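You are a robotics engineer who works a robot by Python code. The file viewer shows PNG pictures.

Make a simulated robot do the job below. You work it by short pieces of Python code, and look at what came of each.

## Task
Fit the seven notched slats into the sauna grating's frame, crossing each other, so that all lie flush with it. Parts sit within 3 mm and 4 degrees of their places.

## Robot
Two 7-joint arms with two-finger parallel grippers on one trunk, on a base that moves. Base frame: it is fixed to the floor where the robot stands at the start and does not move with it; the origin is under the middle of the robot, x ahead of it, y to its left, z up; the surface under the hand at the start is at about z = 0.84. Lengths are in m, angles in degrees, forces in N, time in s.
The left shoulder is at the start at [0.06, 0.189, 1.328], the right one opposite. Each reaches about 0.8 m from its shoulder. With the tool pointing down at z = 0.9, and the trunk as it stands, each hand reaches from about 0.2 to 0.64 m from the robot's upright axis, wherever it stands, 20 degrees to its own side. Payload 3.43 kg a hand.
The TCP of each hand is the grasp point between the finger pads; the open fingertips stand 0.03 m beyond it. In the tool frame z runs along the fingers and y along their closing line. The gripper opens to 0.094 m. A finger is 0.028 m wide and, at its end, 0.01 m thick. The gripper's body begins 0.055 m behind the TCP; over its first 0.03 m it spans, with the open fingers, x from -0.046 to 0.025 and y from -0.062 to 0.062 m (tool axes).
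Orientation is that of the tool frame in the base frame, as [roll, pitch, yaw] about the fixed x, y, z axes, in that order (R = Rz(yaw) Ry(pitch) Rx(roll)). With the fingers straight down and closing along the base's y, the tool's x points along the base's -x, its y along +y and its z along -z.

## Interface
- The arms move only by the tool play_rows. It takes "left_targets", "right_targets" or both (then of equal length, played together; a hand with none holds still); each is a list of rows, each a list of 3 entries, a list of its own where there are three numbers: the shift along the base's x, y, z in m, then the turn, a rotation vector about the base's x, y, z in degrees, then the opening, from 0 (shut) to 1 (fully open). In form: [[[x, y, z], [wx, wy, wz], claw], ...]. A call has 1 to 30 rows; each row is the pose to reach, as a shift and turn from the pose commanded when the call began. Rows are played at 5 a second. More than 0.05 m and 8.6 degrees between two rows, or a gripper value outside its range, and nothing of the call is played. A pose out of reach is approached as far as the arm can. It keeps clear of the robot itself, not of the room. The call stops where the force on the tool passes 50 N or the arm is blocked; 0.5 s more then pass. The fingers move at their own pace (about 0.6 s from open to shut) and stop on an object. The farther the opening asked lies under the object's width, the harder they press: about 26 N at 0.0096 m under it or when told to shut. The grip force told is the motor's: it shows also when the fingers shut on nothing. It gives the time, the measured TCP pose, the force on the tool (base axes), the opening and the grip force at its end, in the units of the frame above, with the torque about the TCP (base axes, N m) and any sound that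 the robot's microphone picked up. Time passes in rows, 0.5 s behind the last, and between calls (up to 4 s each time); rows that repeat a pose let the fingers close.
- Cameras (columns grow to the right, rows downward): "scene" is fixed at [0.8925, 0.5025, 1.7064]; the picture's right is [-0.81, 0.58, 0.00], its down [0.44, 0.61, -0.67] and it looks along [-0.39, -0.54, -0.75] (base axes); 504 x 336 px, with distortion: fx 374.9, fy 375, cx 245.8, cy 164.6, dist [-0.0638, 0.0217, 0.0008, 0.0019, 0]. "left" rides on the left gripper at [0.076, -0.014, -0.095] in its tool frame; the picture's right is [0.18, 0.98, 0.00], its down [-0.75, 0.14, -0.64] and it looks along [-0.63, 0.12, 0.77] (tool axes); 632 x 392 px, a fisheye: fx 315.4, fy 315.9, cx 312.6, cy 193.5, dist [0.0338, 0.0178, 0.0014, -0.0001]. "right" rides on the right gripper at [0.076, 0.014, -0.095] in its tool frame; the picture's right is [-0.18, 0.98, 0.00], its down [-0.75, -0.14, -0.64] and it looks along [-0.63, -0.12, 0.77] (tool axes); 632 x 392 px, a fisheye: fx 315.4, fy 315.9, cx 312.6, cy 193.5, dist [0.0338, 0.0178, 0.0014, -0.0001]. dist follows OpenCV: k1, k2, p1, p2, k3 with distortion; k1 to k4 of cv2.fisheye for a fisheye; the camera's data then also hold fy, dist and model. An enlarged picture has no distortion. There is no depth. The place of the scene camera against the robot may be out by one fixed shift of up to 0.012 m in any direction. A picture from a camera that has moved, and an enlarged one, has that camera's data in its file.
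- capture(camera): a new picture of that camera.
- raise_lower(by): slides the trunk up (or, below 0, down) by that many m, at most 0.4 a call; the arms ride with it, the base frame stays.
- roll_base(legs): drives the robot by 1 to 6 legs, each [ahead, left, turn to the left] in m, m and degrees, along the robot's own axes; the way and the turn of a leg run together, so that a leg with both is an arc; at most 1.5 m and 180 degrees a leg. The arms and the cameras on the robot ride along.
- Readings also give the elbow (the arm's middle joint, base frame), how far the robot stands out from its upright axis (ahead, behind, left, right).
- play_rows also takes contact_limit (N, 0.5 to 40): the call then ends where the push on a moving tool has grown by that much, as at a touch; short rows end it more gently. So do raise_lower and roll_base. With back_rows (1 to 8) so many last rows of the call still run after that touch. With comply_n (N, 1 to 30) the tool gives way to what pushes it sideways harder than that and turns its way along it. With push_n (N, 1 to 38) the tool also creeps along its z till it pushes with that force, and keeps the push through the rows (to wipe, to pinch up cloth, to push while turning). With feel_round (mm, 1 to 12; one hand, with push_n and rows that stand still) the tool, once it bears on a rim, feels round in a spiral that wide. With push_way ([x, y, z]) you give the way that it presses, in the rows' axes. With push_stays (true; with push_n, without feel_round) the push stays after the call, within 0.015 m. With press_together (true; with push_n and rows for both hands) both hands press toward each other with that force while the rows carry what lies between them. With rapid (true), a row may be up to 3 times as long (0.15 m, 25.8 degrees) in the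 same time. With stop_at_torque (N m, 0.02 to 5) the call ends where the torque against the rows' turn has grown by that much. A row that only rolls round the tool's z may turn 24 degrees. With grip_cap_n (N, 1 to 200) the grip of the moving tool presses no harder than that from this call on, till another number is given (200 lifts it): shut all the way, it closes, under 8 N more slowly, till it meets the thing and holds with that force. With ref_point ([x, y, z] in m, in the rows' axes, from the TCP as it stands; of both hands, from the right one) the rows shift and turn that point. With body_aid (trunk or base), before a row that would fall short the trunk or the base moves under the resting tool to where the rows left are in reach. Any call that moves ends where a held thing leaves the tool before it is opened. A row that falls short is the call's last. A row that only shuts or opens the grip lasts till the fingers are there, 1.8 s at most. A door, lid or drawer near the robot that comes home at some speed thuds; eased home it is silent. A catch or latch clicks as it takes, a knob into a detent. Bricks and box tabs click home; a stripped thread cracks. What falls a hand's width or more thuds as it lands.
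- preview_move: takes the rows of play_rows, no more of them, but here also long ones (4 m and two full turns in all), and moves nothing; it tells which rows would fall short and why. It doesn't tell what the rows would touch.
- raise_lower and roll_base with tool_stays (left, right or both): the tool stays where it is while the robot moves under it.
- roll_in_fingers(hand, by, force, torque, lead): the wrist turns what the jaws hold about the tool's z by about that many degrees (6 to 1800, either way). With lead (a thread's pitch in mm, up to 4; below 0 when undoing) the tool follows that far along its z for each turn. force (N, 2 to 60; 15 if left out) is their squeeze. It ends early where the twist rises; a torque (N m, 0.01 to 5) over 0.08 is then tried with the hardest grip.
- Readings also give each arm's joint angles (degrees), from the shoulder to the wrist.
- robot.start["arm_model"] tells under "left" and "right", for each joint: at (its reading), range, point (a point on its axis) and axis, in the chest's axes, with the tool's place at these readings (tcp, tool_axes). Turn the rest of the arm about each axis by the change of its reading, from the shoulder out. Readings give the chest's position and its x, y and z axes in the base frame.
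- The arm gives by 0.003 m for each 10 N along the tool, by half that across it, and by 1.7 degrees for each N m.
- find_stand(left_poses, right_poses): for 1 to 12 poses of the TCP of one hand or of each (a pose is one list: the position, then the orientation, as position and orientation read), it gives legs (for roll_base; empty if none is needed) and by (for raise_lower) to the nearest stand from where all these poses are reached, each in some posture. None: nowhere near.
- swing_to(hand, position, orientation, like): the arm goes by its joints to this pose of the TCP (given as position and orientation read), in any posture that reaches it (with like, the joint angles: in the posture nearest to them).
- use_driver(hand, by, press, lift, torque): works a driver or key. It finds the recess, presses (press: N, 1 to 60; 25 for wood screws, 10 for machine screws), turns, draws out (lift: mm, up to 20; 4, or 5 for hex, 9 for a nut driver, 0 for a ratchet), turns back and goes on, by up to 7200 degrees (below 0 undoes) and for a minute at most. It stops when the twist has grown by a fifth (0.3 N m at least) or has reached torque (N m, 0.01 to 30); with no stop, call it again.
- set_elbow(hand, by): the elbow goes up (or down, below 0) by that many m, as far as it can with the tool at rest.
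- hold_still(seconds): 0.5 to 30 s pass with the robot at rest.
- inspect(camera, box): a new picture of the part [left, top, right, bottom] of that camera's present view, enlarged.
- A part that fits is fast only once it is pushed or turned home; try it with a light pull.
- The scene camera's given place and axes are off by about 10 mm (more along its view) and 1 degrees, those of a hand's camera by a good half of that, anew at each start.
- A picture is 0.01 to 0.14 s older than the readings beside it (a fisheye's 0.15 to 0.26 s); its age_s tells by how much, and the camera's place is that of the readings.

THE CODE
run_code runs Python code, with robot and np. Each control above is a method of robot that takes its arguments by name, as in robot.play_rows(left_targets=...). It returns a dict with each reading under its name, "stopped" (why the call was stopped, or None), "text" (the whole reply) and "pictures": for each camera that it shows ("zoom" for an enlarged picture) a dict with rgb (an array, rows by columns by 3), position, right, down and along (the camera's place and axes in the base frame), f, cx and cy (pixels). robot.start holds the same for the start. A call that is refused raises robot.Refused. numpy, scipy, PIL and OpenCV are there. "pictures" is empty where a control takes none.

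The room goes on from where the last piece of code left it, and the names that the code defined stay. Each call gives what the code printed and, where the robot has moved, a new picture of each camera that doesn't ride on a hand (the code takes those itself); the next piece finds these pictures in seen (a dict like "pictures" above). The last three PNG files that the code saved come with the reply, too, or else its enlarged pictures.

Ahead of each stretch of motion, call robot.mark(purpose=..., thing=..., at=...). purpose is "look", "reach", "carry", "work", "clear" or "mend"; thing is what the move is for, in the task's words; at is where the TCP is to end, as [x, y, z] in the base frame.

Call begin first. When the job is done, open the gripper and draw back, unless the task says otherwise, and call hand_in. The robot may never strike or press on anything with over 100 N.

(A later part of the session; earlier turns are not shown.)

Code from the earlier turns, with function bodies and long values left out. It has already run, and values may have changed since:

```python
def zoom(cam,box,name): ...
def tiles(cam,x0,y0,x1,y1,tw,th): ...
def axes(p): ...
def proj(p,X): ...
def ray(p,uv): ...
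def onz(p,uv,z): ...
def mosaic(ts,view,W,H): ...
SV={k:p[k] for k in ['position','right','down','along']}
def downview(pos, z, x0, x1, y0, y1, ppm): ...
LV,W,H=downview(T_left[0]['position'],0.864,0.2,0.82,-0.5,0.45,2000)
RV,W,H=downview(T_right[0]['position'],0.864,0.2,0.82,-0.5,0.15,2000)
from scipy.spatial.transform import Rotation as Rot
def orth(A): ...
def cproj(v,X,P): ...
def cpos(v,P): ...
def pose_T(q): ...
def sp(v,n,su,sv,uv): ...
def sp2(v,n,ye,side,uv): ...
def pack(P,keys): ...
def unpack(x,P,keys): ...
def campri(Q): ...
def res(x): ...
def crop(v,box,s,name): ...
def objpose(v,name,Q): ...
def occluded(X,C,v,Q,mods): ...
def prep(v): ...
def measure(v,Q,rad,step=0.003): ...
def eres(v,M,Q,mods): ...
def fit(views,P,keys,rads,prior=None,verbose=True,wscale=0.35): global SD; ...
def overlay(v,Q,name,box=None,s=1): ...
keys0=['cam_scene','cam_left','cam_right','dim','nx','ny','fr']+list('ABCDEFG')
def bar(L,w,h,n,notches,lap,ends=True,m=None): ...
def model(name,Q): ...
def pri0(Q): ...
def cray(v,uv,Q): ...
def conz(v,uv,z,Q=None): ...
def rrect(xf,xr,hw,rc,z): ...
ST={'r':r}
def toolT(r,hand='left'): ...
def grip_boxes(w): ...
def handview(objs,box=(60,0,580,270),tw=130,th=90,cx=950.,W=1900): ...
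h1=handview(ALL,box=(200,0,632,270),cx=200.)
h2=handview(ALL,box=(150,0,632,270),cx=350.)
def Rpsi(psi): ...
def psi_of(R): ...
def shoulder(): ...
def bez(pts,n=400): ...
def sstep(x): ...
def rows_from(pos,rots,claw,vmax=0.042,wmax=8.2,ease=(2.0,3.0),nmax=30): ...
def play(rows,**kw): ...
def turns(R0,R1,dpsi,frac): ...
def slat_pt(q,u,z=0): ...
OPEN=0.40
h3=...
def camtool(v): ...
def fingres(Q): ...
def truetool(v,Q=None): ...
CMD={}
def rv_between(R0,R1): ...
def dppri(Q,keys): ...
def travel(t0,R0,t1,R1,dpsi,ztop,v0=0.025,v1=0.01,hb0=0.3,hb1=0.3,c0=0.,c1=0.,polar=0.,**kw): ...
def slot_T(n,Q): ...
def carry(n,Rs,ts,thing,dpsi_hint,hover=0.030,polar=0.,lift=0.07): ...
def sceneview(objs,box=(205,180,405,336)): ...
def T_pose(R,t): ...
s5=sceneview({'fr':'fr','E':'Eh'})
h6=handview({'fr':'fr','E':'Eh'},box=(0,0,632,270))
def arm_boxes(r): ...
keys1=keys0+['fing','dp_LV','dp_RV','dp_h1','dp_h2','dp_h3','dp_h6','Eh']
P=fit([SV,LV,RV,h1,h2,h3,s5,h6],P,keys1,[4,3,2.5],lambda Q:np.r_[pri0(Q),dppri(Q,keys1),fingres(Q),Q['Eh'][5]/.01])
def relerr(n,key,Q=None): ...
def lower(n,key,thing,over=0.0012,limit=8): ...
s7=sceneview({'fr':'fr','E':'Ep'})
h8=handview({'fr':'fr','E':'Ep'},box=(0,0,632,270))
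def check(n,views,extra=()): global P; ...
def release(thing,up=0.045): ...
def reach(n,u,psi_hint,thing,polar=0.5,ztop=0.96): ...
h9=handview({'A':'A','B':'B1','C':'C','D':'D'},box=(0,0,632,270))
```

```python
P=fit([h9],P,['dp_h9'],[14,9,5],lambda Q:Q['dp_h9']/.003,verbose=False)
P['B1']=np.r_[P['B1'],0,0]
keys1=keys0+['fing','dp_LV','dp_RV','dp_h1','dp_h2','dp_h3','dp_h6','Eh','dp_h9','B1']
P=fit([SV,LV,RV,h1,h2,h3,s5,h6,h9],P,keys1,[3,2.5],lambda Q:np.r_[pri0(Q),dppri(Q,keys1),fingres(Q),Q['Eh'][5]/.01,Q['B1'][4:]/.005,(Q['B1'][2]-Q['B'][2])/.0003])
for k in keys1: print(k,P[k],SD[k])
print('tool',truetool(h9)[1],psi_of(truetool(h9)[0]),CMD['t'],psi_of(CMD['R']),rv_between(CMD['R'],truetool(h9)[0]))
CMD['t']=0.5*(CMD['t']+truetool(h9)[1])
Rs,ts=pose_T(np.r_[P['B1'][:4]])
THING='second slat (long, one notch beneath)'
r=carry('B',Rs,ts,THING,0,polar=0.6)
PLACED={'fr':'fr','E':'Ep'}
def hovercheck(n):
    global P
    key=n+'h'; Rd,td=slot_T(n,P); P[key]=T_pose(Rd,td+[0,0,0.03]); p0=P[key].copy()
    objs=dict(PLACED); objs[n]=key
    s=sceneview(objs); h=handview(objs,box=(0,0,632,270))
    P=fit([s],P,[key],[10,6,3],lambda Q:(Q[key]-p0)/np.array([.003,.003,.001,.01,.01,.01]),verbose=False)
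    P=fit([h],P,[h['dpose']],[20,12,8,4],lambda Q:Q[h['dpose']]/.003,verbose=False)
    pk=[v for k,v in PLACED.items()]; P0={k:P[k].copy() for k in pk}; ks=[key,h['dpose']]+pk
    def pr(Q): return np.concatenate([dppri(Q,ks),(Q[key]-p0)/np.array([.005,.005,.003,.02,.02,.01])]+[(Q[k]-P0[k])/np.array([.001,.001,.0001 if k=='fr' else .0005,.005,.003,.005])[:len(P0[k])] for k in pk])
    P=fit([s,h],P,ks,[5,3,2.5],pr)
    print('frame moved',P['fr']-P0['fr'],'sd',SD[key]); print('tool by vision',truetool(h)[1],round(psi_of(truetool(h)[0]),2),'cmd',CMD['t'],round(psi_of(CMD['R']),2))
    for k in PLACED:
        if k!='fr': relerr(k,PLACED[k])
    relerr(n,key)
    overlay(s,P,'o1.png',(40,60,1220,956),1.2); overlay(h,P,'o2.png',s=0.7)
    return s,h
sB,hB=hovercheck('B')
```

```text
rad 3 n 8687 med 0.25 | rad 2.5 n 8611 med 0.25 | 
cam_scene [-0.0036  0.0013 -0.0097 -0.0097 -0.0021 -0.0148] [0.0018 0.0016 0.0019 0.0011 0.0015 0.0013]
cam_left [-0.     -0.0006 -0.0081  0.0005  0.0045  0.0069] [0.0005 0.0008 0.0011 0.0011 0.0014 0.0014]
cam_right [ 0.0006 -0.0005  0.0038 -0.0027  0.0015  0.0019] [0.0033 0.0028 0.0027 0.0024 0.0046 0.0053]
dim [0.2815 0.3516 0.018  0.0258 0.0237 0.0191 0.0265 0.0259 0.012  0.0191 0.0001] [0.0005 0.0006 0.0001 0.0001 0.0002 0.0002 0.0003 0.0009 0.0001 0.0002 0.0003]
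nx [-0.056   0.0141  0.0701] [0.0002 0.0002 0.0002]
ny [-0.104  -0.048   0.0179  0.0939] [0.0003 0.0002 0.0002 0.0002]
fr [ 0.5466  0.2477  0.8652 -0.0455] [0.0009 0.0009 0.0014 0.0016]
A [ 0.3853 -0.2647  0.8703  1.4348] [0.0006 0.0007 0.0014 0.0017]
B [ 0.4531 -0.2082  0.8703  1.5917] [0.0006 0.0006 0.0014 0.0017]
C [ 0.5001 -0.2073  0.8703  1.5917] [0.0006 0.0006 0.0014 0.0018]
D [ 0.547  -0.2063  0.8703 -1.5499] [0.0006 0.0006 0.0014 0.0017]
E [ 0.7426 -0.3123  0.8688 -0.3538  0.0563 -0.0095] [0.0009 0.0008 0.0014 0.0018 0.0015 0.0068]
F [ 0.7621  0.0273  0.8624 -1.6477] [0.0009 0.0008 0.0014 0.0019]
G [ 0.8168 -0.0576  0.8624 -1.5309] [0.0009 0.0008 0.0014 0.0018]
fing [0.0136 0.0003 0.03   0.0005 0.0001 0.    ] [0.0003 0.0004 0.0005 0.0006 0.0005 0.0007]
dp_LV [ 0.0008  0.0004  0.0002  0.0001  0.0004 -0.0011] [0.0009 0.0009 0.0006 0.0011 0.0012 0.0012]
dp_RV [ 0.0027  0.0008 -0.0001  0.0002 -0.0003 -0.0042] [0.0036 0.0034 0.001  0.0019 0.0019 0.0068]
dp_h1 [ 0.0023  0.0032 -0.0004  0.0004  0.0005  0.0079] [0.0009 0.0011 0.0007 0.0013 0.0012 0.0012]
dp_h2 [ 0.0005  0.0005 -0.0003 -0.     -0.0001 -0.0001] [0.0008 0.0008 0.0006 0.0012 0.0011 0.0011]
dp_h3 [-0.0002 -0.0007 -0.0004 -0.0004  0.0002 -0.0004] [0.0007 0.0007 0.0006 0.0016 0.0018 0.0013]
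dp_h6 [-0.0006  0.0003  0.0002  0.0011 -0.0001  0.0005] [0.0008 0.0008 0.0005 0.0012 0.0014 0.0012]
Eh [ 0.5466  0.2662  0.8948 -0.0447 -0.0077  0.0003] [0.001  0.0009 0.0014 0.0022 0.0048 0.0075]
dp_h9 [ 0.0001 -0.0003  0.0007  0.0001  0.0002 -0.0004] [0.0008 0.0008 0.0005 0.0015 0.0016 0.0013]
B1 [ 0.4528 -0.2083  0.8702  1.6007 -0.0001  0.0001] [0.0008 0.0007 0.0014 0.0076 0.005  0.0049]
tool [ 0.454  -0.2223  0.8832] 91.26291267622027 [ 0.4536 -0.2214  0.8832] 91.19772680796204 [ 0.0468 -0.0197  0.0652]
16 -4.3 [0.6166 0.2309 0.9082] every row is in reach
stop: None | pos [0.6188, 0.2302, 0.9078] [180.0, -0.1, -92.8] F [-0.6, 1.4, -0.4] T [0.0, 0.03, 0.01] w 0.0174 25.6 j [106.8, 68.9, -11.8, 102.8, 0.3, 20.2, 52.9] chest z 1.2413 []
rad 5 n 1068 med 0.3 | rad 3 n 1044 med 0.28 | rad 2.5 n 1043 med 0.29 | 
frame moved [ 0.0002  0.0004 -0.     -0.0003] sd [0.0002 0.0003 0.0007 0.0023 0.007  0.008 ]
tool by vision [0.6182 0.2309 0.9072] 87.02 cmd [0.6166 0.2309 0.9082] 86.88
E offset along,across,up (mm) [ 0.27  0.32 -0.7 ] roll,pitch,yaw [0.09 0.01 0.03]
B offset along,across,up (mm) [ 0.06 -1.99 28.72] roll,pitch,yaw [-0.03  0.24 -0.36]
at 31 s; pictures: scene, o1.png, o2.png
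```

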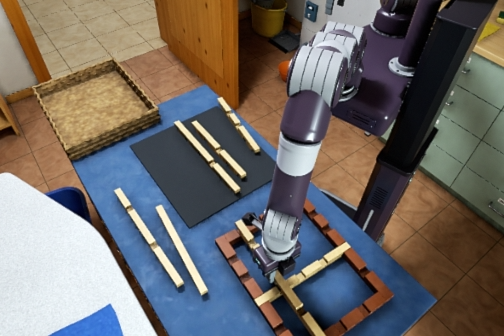

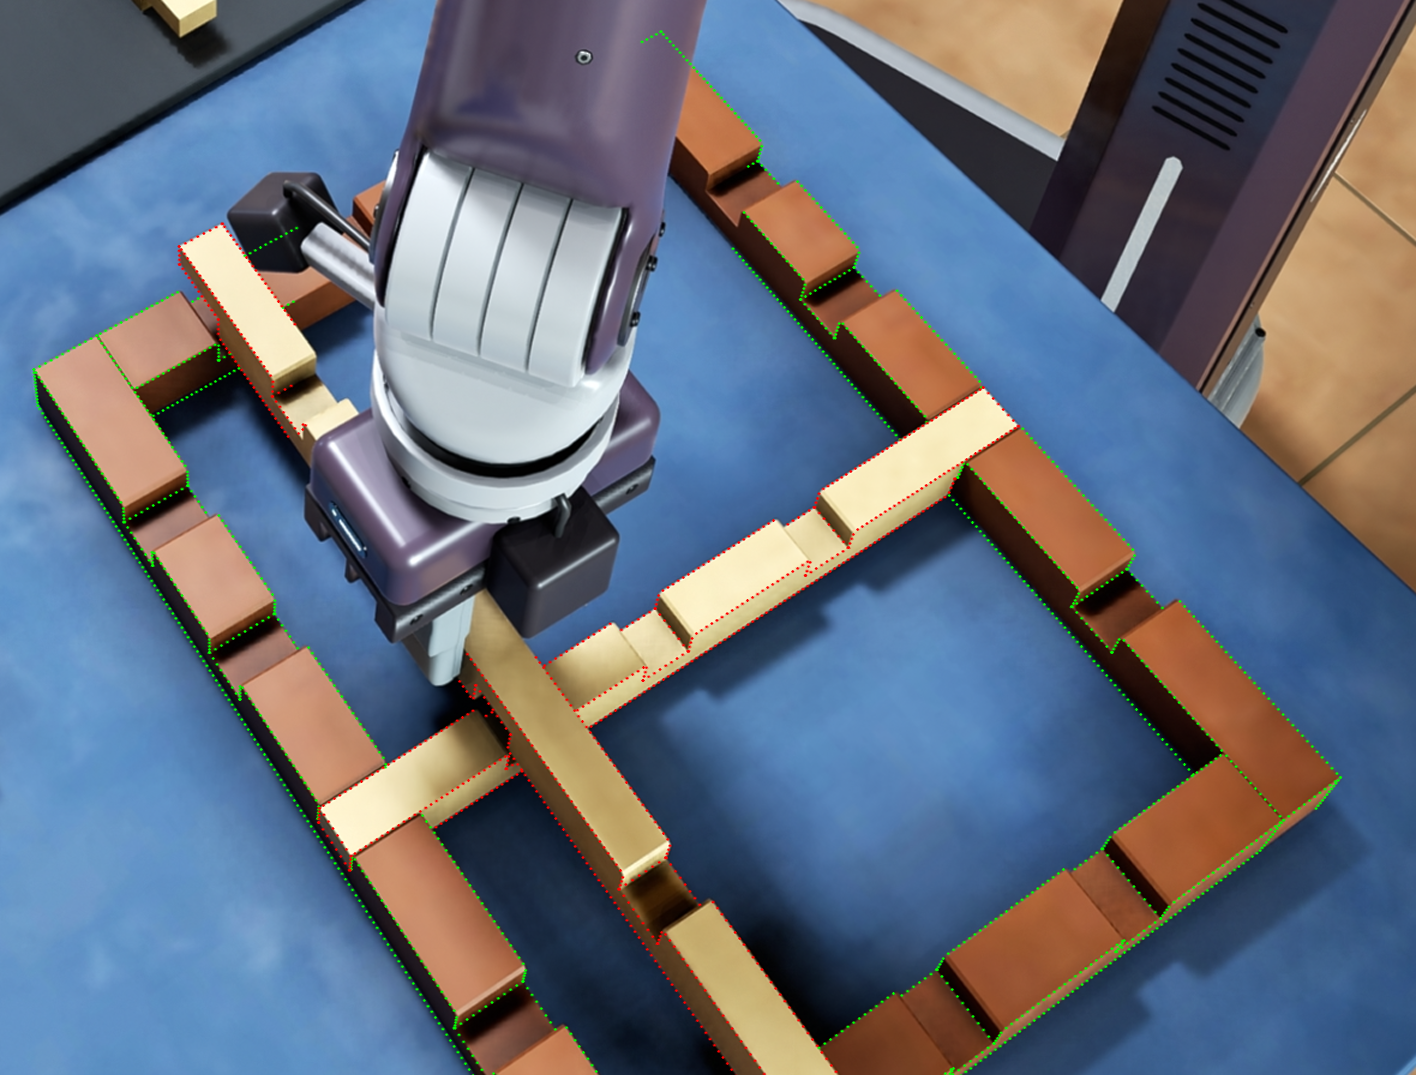

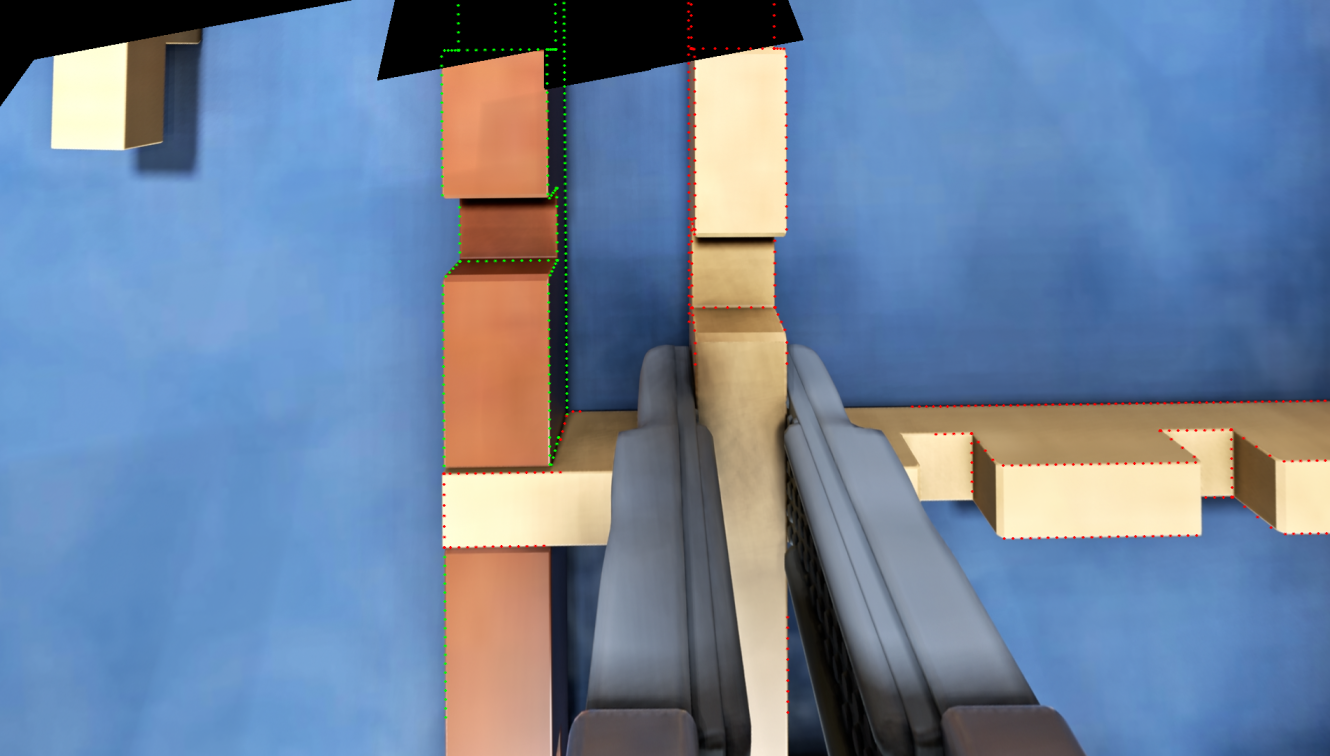

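```python
CMD['t']=truetool(hB)[1]; 
def seatcheck(n):
    global P
    P[n+'p']=T_pose(*slot_T(n,P)); objs=dict(PLACED); objs[n]=n+'p'
    s=sceneview(objs); h=handview(objs,box=(0,0,632,270))
    check(n,[s,h]); overlay(s,P,'o1.png',(40,60,1220,956),1.2)
    return s,h
r=lower('B','Bh',THING,over=0.0017)
s_,h_=seatcheck('B')
```

```text
corr [ -1.9   -0.03 -28.78] [0.24 0.02 0.36]
stop: None | pos [0.6162, 0.2313, 0.8783] [179.9, 0.0, -92.7] F [-0.1, -0.3, 0.1] T [-0.08, 0.04, 0.05] w 0.0174 25.5 j [106.9, 72.9, -10.5, 100.0, 0.0, 17.7, 53.3] chest z 1.2413 []
[0.6163 0.2309 0.8768]
tool by vision [0.6163 0.2311 0.8778] 87.28 cmd [0.6163 0.2309 0.8768] 87.24
B offset along,across,up (mm) [0.21 0.02 0.49] roll,pitch,yaw [-0.04 -0.05 -0.03]
at 33 s; pictures: scene, o1.png
```

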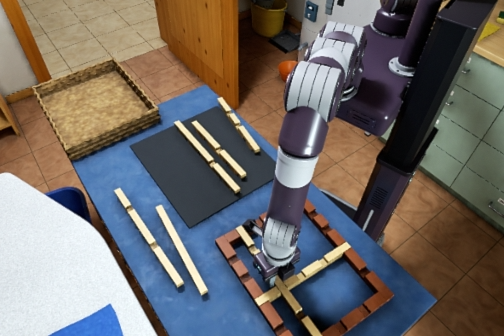

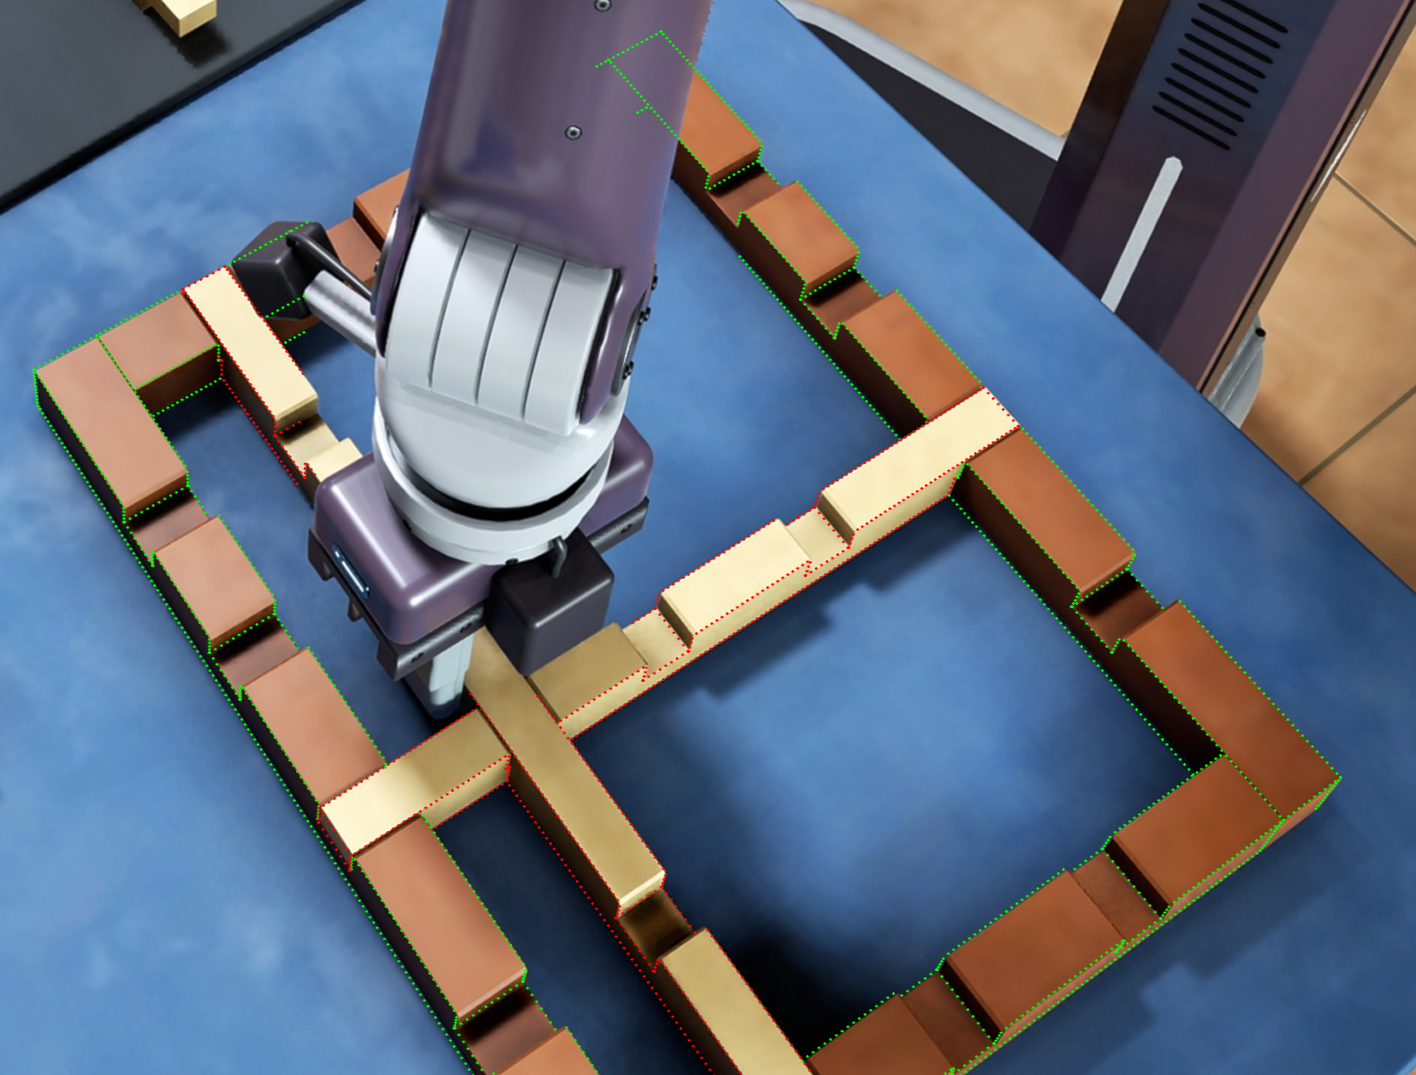

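```python
PLACED['B']='Bp'
CMD['t']=np.array([0.6163,0.2311,0.8772])
r=release(THING)
THING='third slat (short, one notch beneath)'
r=reach('A',-0.018,85,THING,polar=0.7)
def fetch_on(n,hint,polar):
    r=ST['r']
    assert r['stopped'] is None and 0.015<r['left_width']<0.0195, 'grip not as expected'
    Rs,ts=pose_T(P[n][:4])
    r=carry(n,Rs,ts,THING,hint,polar=polar)
    assert r is not None and r['stopped'] is None
    return hovercheck(n)
if r is not None: sA,hA=fetch_on('A',-85,0.9)
```

```text
stop: None | pos [0.615, 0.2313, 0.9217] [179.9, 0.0, -92.7] F [0.8, -0.5, 0.0] T [0.02, 0.03, 0.03] w 0.0382 0.1 j [107.1, 66.0, -10.9, 104.1, 0.0, 20.8, 53.2] chest z 1.2413 []
22 -5.0 [ 0.3829 -0.2826  0.8833] every row is in reach
stop: None | pos [0.3814, -0.2846, 0.8832] [179.8, -0.2, -97.7] F [0.0, -0.3, 0.4] T [-0.04, -0.01, -0.04] w 0.017 25.6 j [6.0, 55.3, 11.9, 118.3, -3.7, -5.7, 152.9] chest z 1.2411 ['left_mean force: [-0.13, -0.27, -0.07]', 'right_mean force: [0.01, 0.06, -0.11]']
16 -84.8 [0.524  0.145  0.9082] every row is in reach
stop: None | pos [0.5241, 0.1455, 0.9076] [179.6, -0.2, 177.6] F [-0.7, -0.2, -1.3] T [-0.02, 0.02, -0.02] w 0.017 26.2 j [103.1, 40.8, 27.9, 110.9, -54.0, 0.6, 21.3] chest z 1.2386 []
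rad 5 n 1343 med 0.29 | rad 3 n 1329 med 0.29 | rad 2.5 n 1322 med 0.29 | 
frame moved [-0.      0.0005 -0.      0.001 ] sd [0.0002 0.0002 0.0004 0.0016 0.0039 0.0077]
tool by vision [0.5227 0.146  0.9091] -2.52 cmd [0.524  0.145  0.9082] -2.63
E offset along,across,up (mm) [-0.06 -0.07 -0.57] roll,pitch,yaw [ 0.12 -0.04 -0.07]
B offset along,across,up (mm) [-0.35  0.06  0.12] roll,pitch,yaw [-0.08 -0.06 -0.12]
A offset along,across,up (mm) [ 0.19  0.82 30.5 ] roll,pitch,yaw [0.06 0.05 0.05]
at 44 s; pictures: scene, o1.png, o2.png
```

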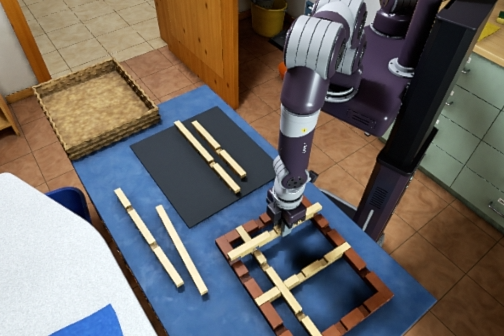

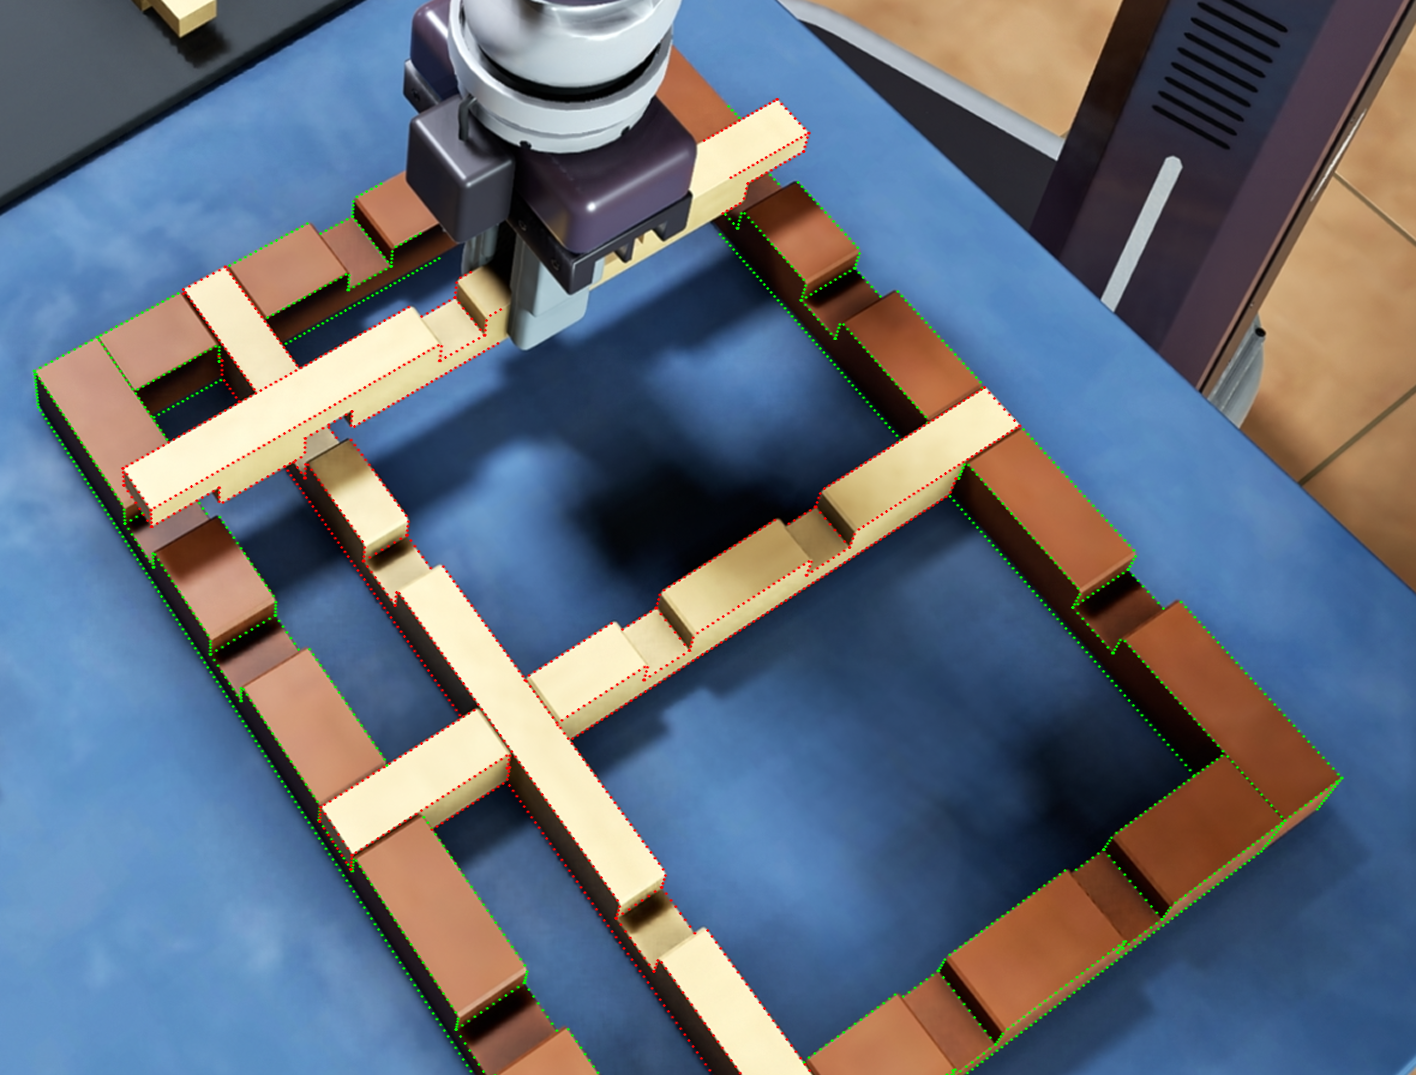

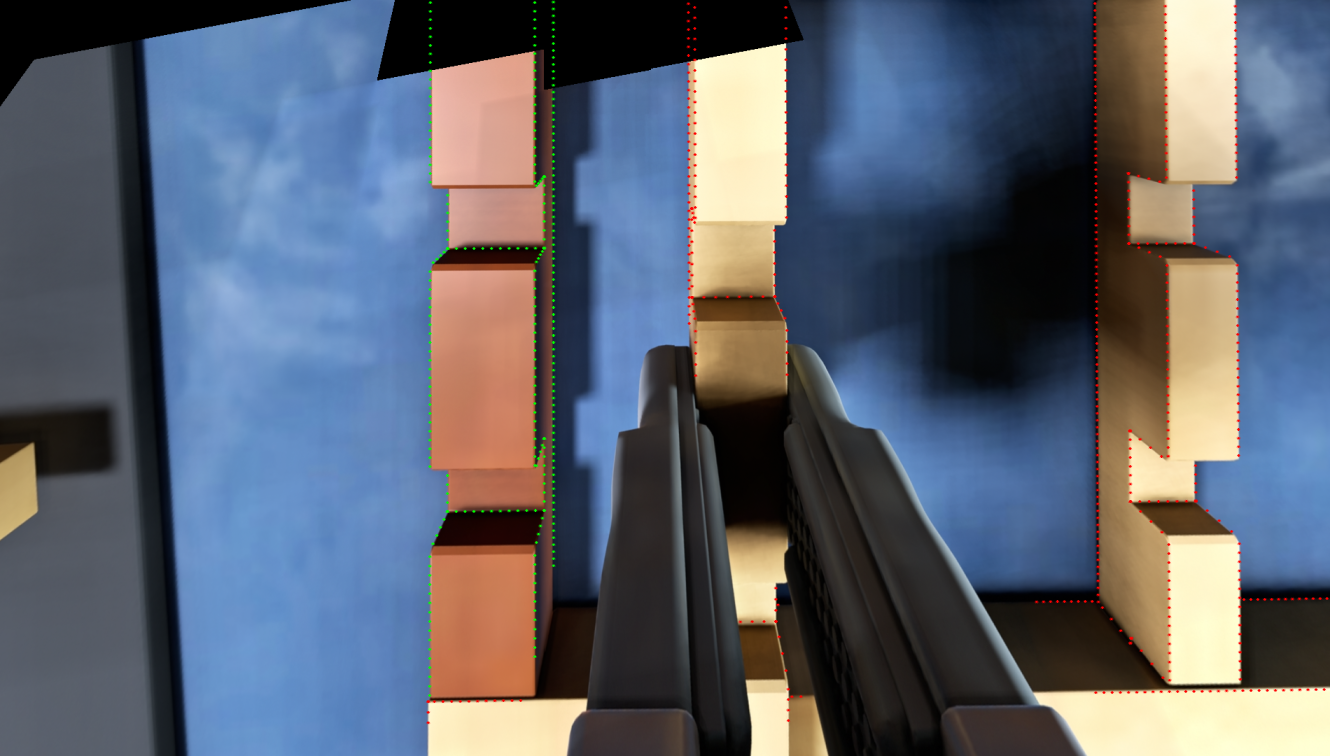

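```python
def frame_in(v):
    w=dict(v); w['skip']=[k for k in v['objs'] if k!='fr']; p0=P['fr'].copy()
    Q=fit([w],P,['fr'],[5,3,2.5,2],lambda Q:np.r_[(Q['fr'][2]-p0[2])/1e-5],verbose=False); return Q['fr']
for v in (SV,s5,s7,sB,s_,sA): print(v.get('name'),np.round(frame_in(v)*1e3,2))
print(P['fr']*1e3)
```

```text
None [546.64 247.72 865.21 -45.39]
s5 [546.6  247.66 865.21 -45.36]
s7 [546.78 248.07 865.21 -45.73]
s10 [546.8  248.09 865.21 -45.74]
s12 [546.76 248.58 865.21 -44.9 ]
s14 [546.75 248.55 865.21 -44.94]
[546.7507 248.561  865.207  -44.8556]
at 44 s; pictures: none, as the robot has not moved
```

```python
CMD['t']=truetool(hA)[1]
r=lower('A','Ah',THING,over=0.0015)
def seatcheck(n):
    global P
    P[n+'p']=T_pose(*slot_T(n,P)); objs=dict(PLACED); objs[n]=n+'p'
    s=sceneview(objs); h=handview(objs,box=(0,0,632,270))
    f=frame_in(s); print('frame moved',np.round((f-P['fr'])*1e3,2)); 
    for k,key in PLACED.items():
        if k!='fr': P[key]=P[key]+np.r_[f-P['fr'],0,0]
    P['fr']=f
    e,a=check(n,[s,h]); overlay(s,P,'o1.png',(40,60,1220,956),1.2)
    return s,h,e,a
s_,h_,e,a=seatcheck('A')
```

```text
corr [ -0.24  -0.78 -30.52] [-0.06 -0.05 -0.05]
stop: None | pos [0.522, 0.1438, 0.8782] [179.9, -0.1, 177.6] F [0.9, 0.4, 1.5] T [0.03, 0.16, -0.03] w 0.017 26.1 j [103.1, 39.9, 40.1, 100.0, -53.9, 0.2, 21.1] chest z 1.2387 []
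[0.5225 0.1452 0.8771]
frame moved [-0.04  0.    0.   -0.1 ]
tool by vision [0.5224 0.145  0.8774] -2.54 cmd [0.5225 0.1452 0.8771] -2.68
A offset along,across,up (mm) [-0.52 -0.41 -0.28] roll,pitch,yaw [ 0.02 -0.05  0.01]
at 46 s; pictures: scene, o1.png
```

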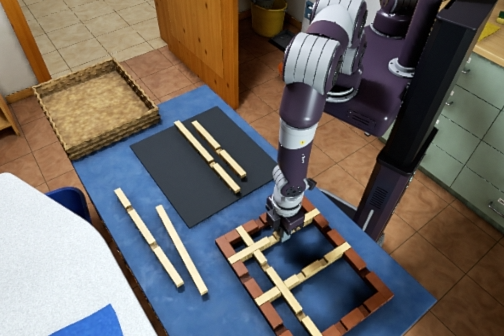

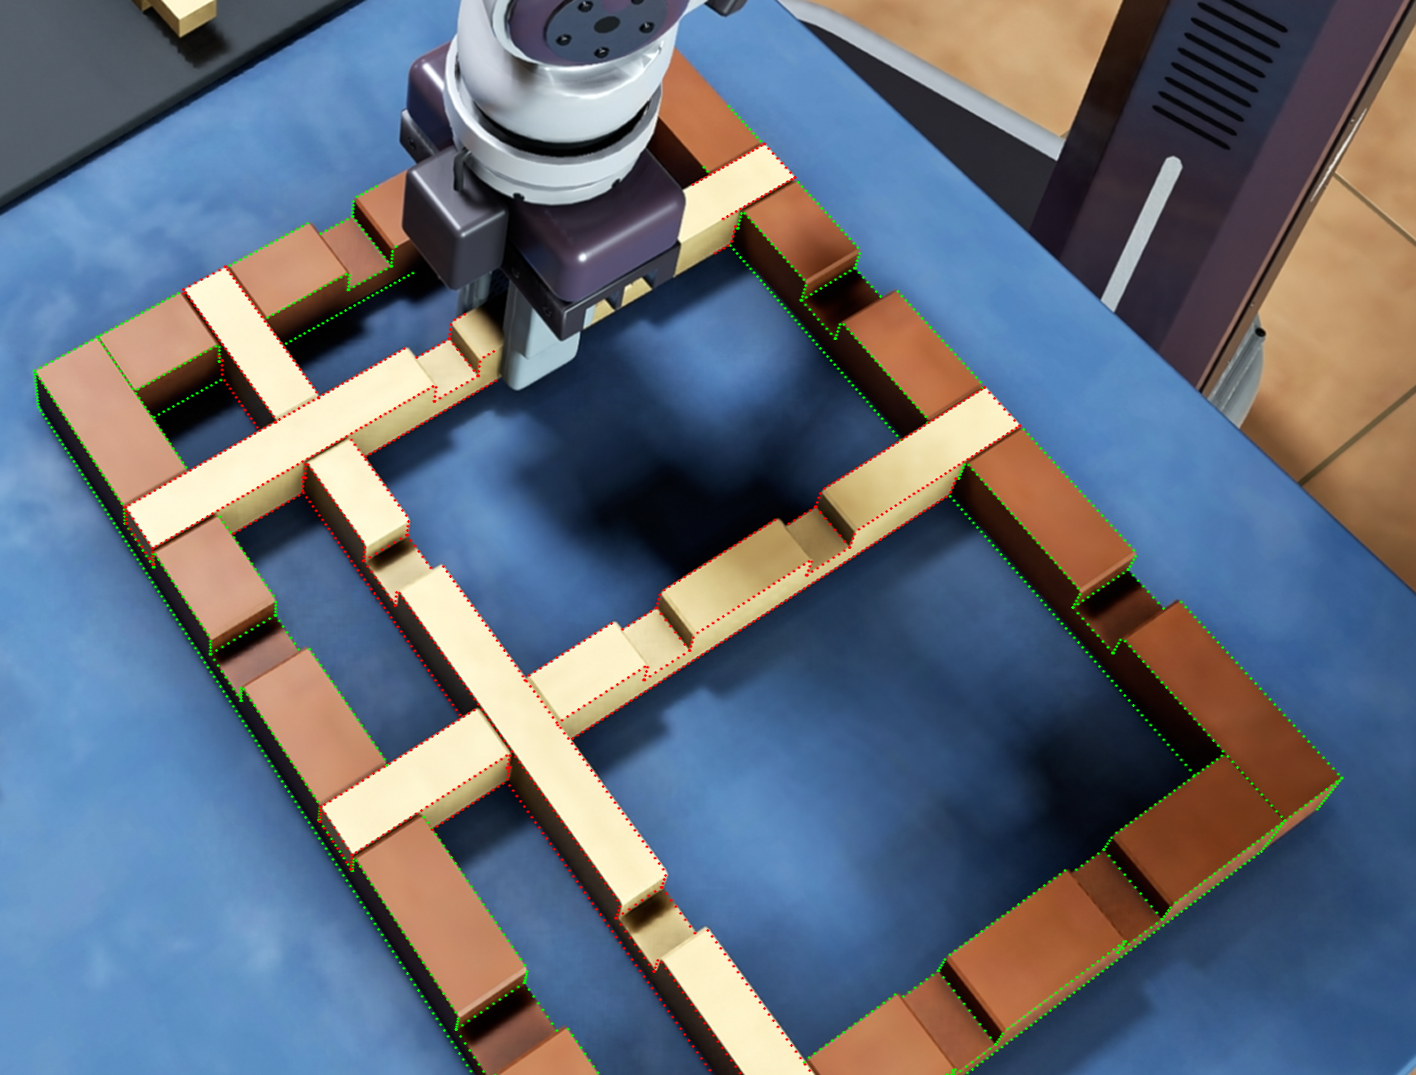

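```python
PLACED['A']='Ap'
r=release(THING)
THING='fourth slat (long, two notches beneath)'
r=reach('G',-0.013,-88,THING,polar=0.0,ztop=0.955)
if r is not None: sG,hG=fetch_on('G',175,0.0)
```

```text
stop: None | pos [0.5245, 0.1452, 0.9216] [179.9, -0.1, 177.6] F [0.2, -0.4, 0.4] T [0.0, 0.01, 0.02] w 0.0378 0.0 j [103.1, 42.7, 19.9, 117.3, -53.0, 0.2, 20.3] chest z 1.2386 []
17 -85.0 [ 0.8163 -0.0446  0.8754] every row is in reach
stop: None | pos [0.8168, -0.0454, 0.8759] [-179.9, -0.1, 92.5] F [0.1, -0.2, -0.7] T [0.03, -0.02, 0.02] w 0.0174 26.5 j [69.0, 95.2, -16.7, 50.2, -0.1, 51.4, -83.5] chest z 1.239 ['left_mean force: [-0.03, 0.1, 0.04]', 'right_mean force: [0.2, -0.15, 0.21]']
25 175.1 [0.4902 0.2381 0.9082] every row is in reach
stop: None | pos [0.4912, 0.2362, 0.908] [179.8, -0.2, -92.5] F [0.6, 0.2, -0.5] T [0.01, 0.06, -0.03] w 0.0174 25.7 j [119.9, 54.3, 5.4, 117.2, -0.6, 3.4, 41.1] chest z 1.239 []
rad 5 n 1557 med 0.27 | rad 3 n 1544 med 0.25 | rad 2.5 n 1534 med 0.25 | 
frame moved [-0.     -0.     -0.      0.0001] sd [0.0003 0.0002 0.0006 0.0027 0.006  0.0076]
tool by vision [0.4909 0.2379 0.9083] 87.45 cmd [0.4902 0.2381 0.9082] 87.42
E offset along,across,up (mm) [-0.2   0.03 -0.3 ] roll,pitch,yaw [ 0.13 -0.01 -0.11]
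B offset along,across,up (mm) [-0.24  0.51 -0.12] roll,pitch,yaw [-0.09 -0.06 -0.03]
A offset along,across,up (mm) [-0.58 -0.42 -0.3 ] roll,pitch,yaw [-0.   -0.02 -0.01]
G offset along,across,up (mm) [-0.74 -0.52 30.79] roll,pitch,yaw [-0.01  0.1  -0.15]
at 59 s; pictures: scene, o1.png, o2.png
```

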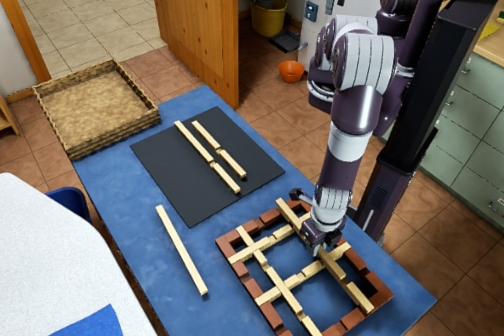

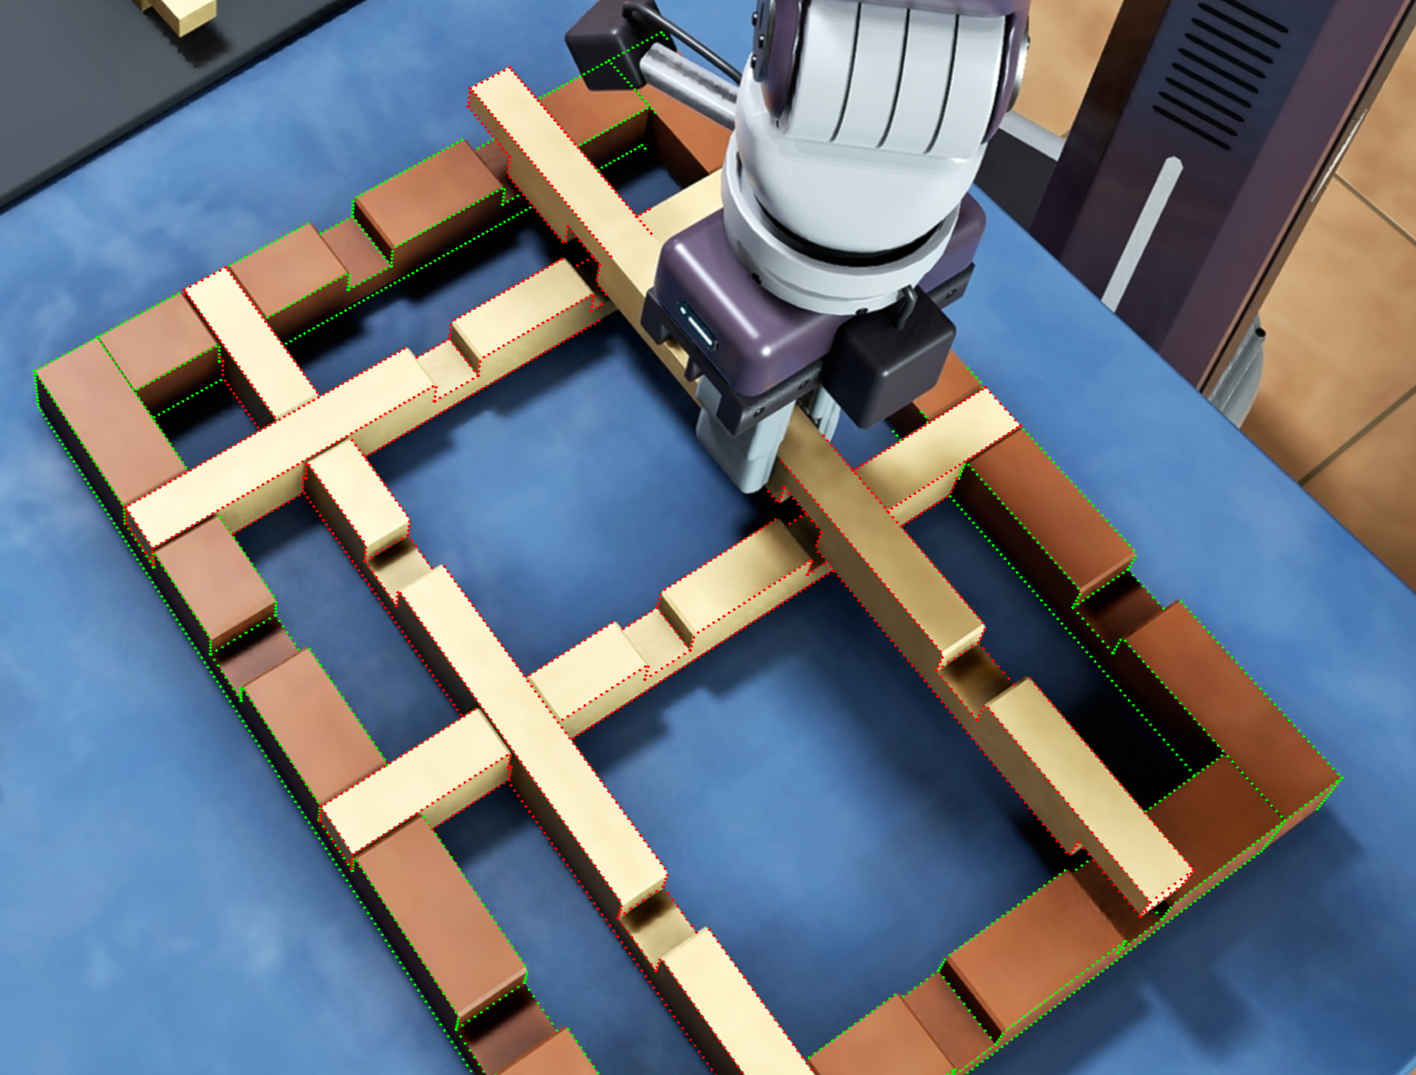

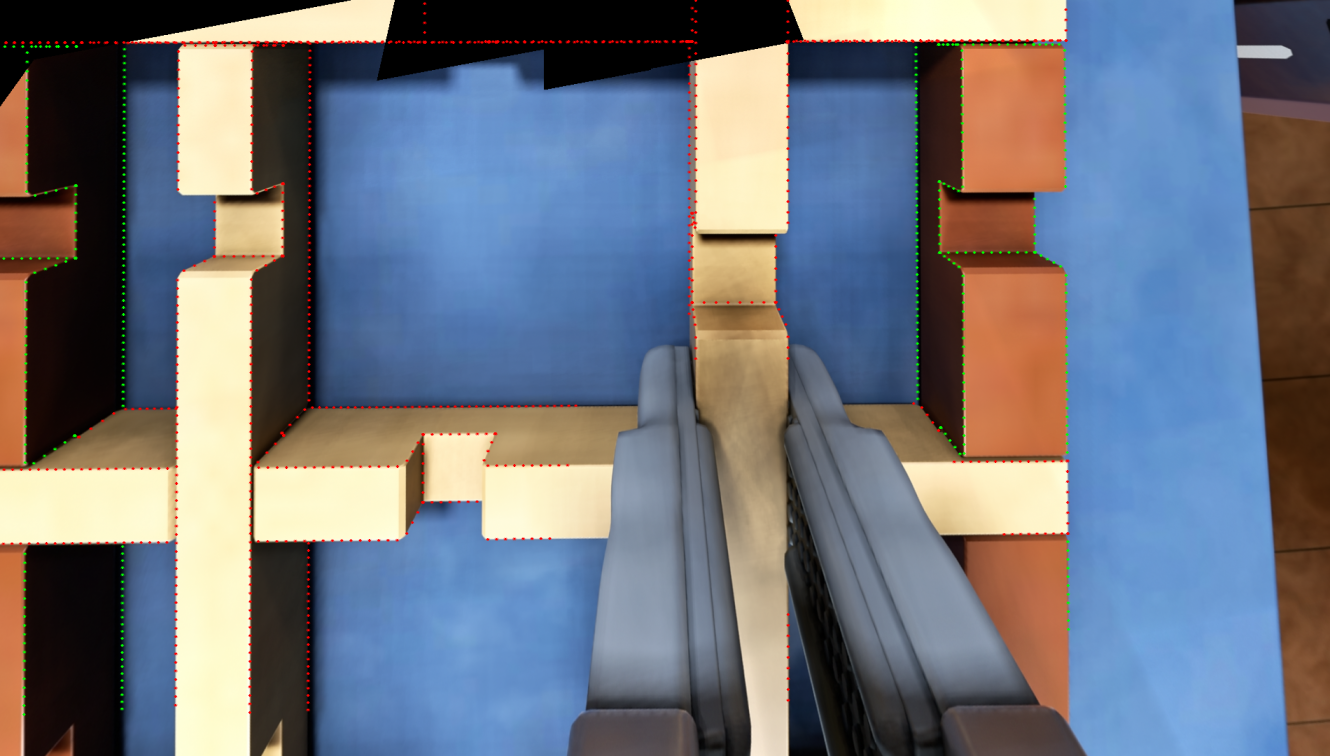

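```python
CMD['t']=truetool(hG)[1]
r=lower('G','Gh',THING,over=0.0015)
s_,h_,e,a=seatcheck('G')
```

```text
corr [ -0.46   0.74 -30.81] [0.1  0.   0.15]
stop: stopped in row 10 (left hand): the force on the tool changed by as much as was asked; the commanded pose now lies on the row's line, as far along as the tool got | pos [0.4909, 0.2377, 0.8773] [179.9, 0.0, -92.4] F [0.0, 0.0, -0.4] T [-0.03, -0.02, 0.0] w 0.0174 25.8 j [120.2, 58.9, 7.4, 113.2, -2.2, 0.4, 42.5] chest z 1.2389 []
[0.4904 0.2387 0.876 ]
frame moved [ 0.03  0.03  0.   -0.1 ]
tool by vision [0.4903 0.2379 0.877 ] 87.6 cmd [0.4904 0.2387 0.876 ] 87.58
G offset along,across,up (mm) [-0.05 -0.01  0.01] roll,pitch,yaw [-0.08 -0.02  0.03]
at 61 s; pictures: scene, o1.png
```

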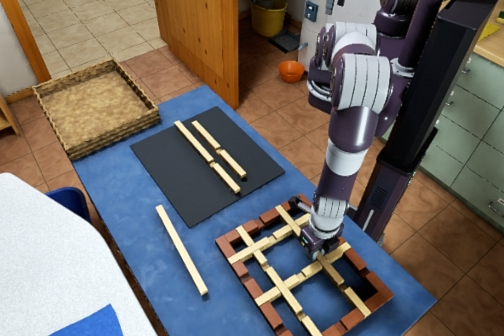

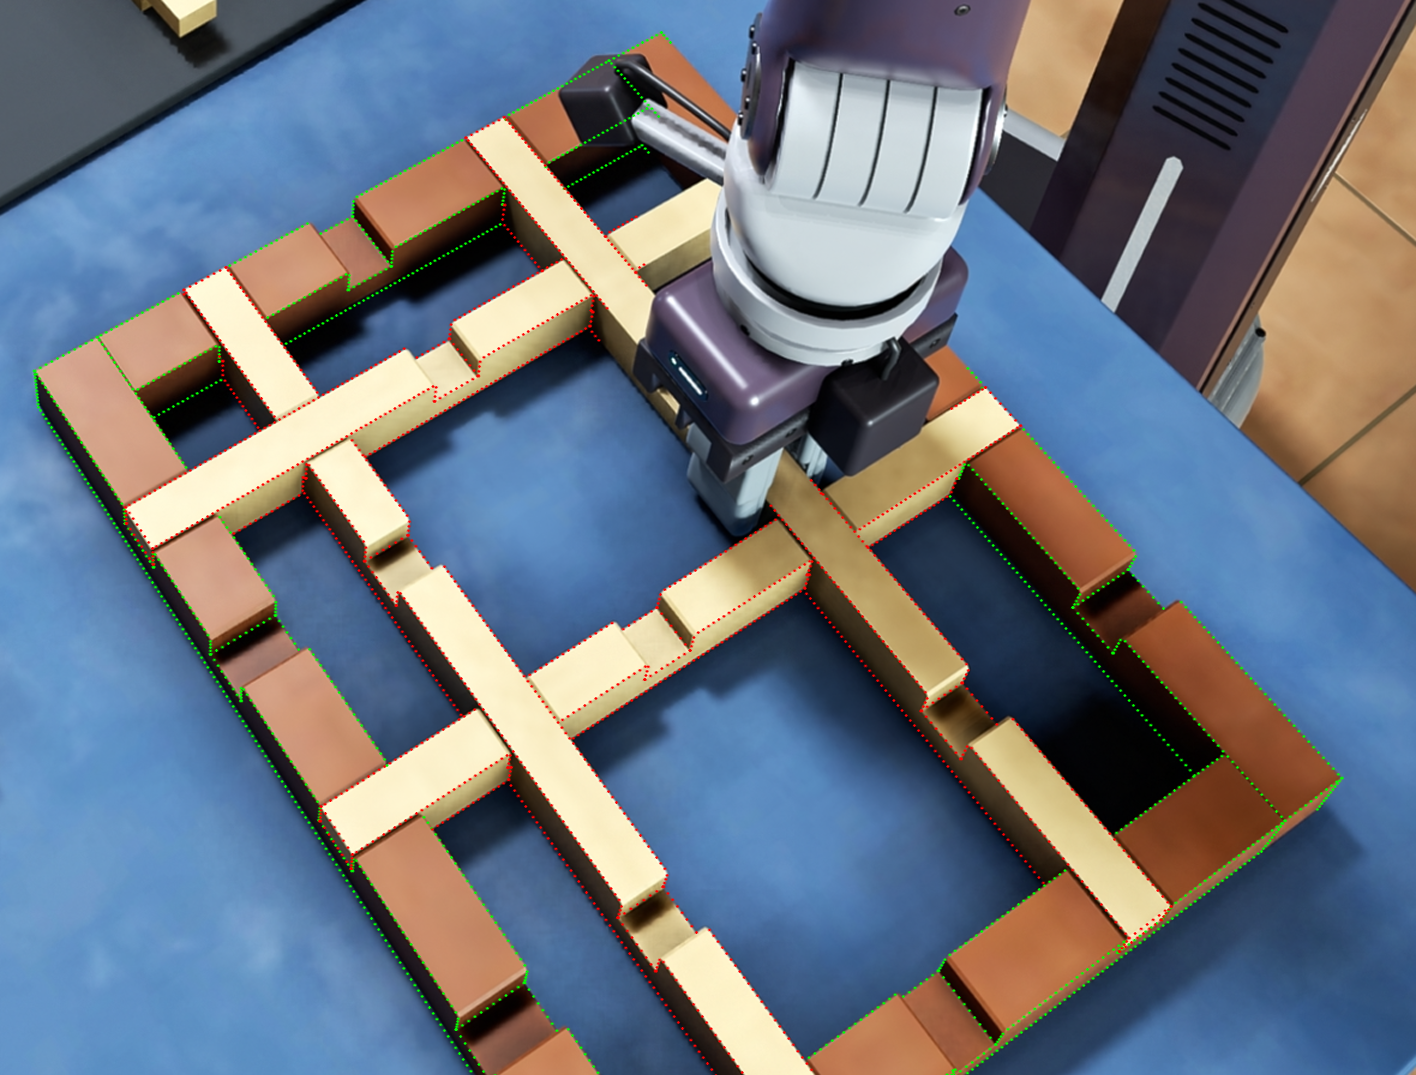

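```python
PLACED['G']='Gp'; CMD['t']=truetool(h_)[1]
r=release(THING)
THING='fifth slat (short, two notches beneath)'
r=reach('C',-0.018,90,THING,polar=0.6)
if r is not None: sC,hC=fetch_on('C',-94,0.6)
```

```text
stop: None | pos [0.4896, 0.2364, 0.9233] [-180.0, 0.1, -92.4] F [-0.5, -0.3, -0.5] T [-0.03, -0.01, -0.01] w 0.038 0.0 j [120.1, 50.9, 6.4, 118.3, -0.3, 4.2, 40.7] chest z 1.2387 []
19 3.6 [ 0.5004 -0.2253  0.8833] every row is in reach
stop: None | pos [0.4978, -0.2252, 0.8838] [-179.9, -0.1, -88.8] F [-0.5, -0.1, 2.2] T [-0.1, 0.01, -0.03] w 0.0173 26.0 j [30.1, 55.3, 11.6, 114.6, -1.4, -1.7, 135.4] chest z 1.2406 ['left_mean force: [-0.19, -0.02, 0.51]', 'right_mean force: [-0.02, 0.19, -0.04]']
19 -93.8 [0.533  0.3432 0.9082] every row is in reach
stop: None | pos [0.5319, 0.3436, 0.9077] [180.0, -0.2, 177.4] F [0.2, 0.1, -0.9] T [0.01, -0.02, 0.01] w 0.0173 25.7 j [125.4, 61.1, 5.6, 89.2, -0.5, 24.1, -54.5] chest z 1.2392 []
rad 5 n 1501 med 0.26 | rad 3 n 1477 med 0.24 | rad 2.5 n 1470 med 0.23 | 
frame moved [-0.  0.  0.  0.] sd [0.0003 0.0002 0.0005 0.0015 0.0071 0.0073]
tool by vision [0.5327 0.3449 0.9079] -2.5 cmd [0.533  0.3432 0.9082] -2.57
E offset along,across,up (mm) [-0.16 -0.11 -0.38] roll,pitch,yaw [ 0.15 -0.   -0.06]
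B offset along,across,up (mm) [-0.28  0.46 -0.18] roll,pitch,yaw [-0.1  -0.06 -0.02]
A offset along,across,up (mm) [-0.08 -0.1  -0.36] roll,pitch,yaw [ 0.01 -0.02 -0.09]
G offset along,across,up (mm) [ 0.01  0.01 -0.17] roll,pitch,yaw [-0.06  0.01  0.04]
C offset along,across,up (mm) [-0.69  1.82 29.77] roll,pitch,yaw [-0.   -0.17 -0.02]
at 73 s; pictures: scene, o1.png, o2.png
```

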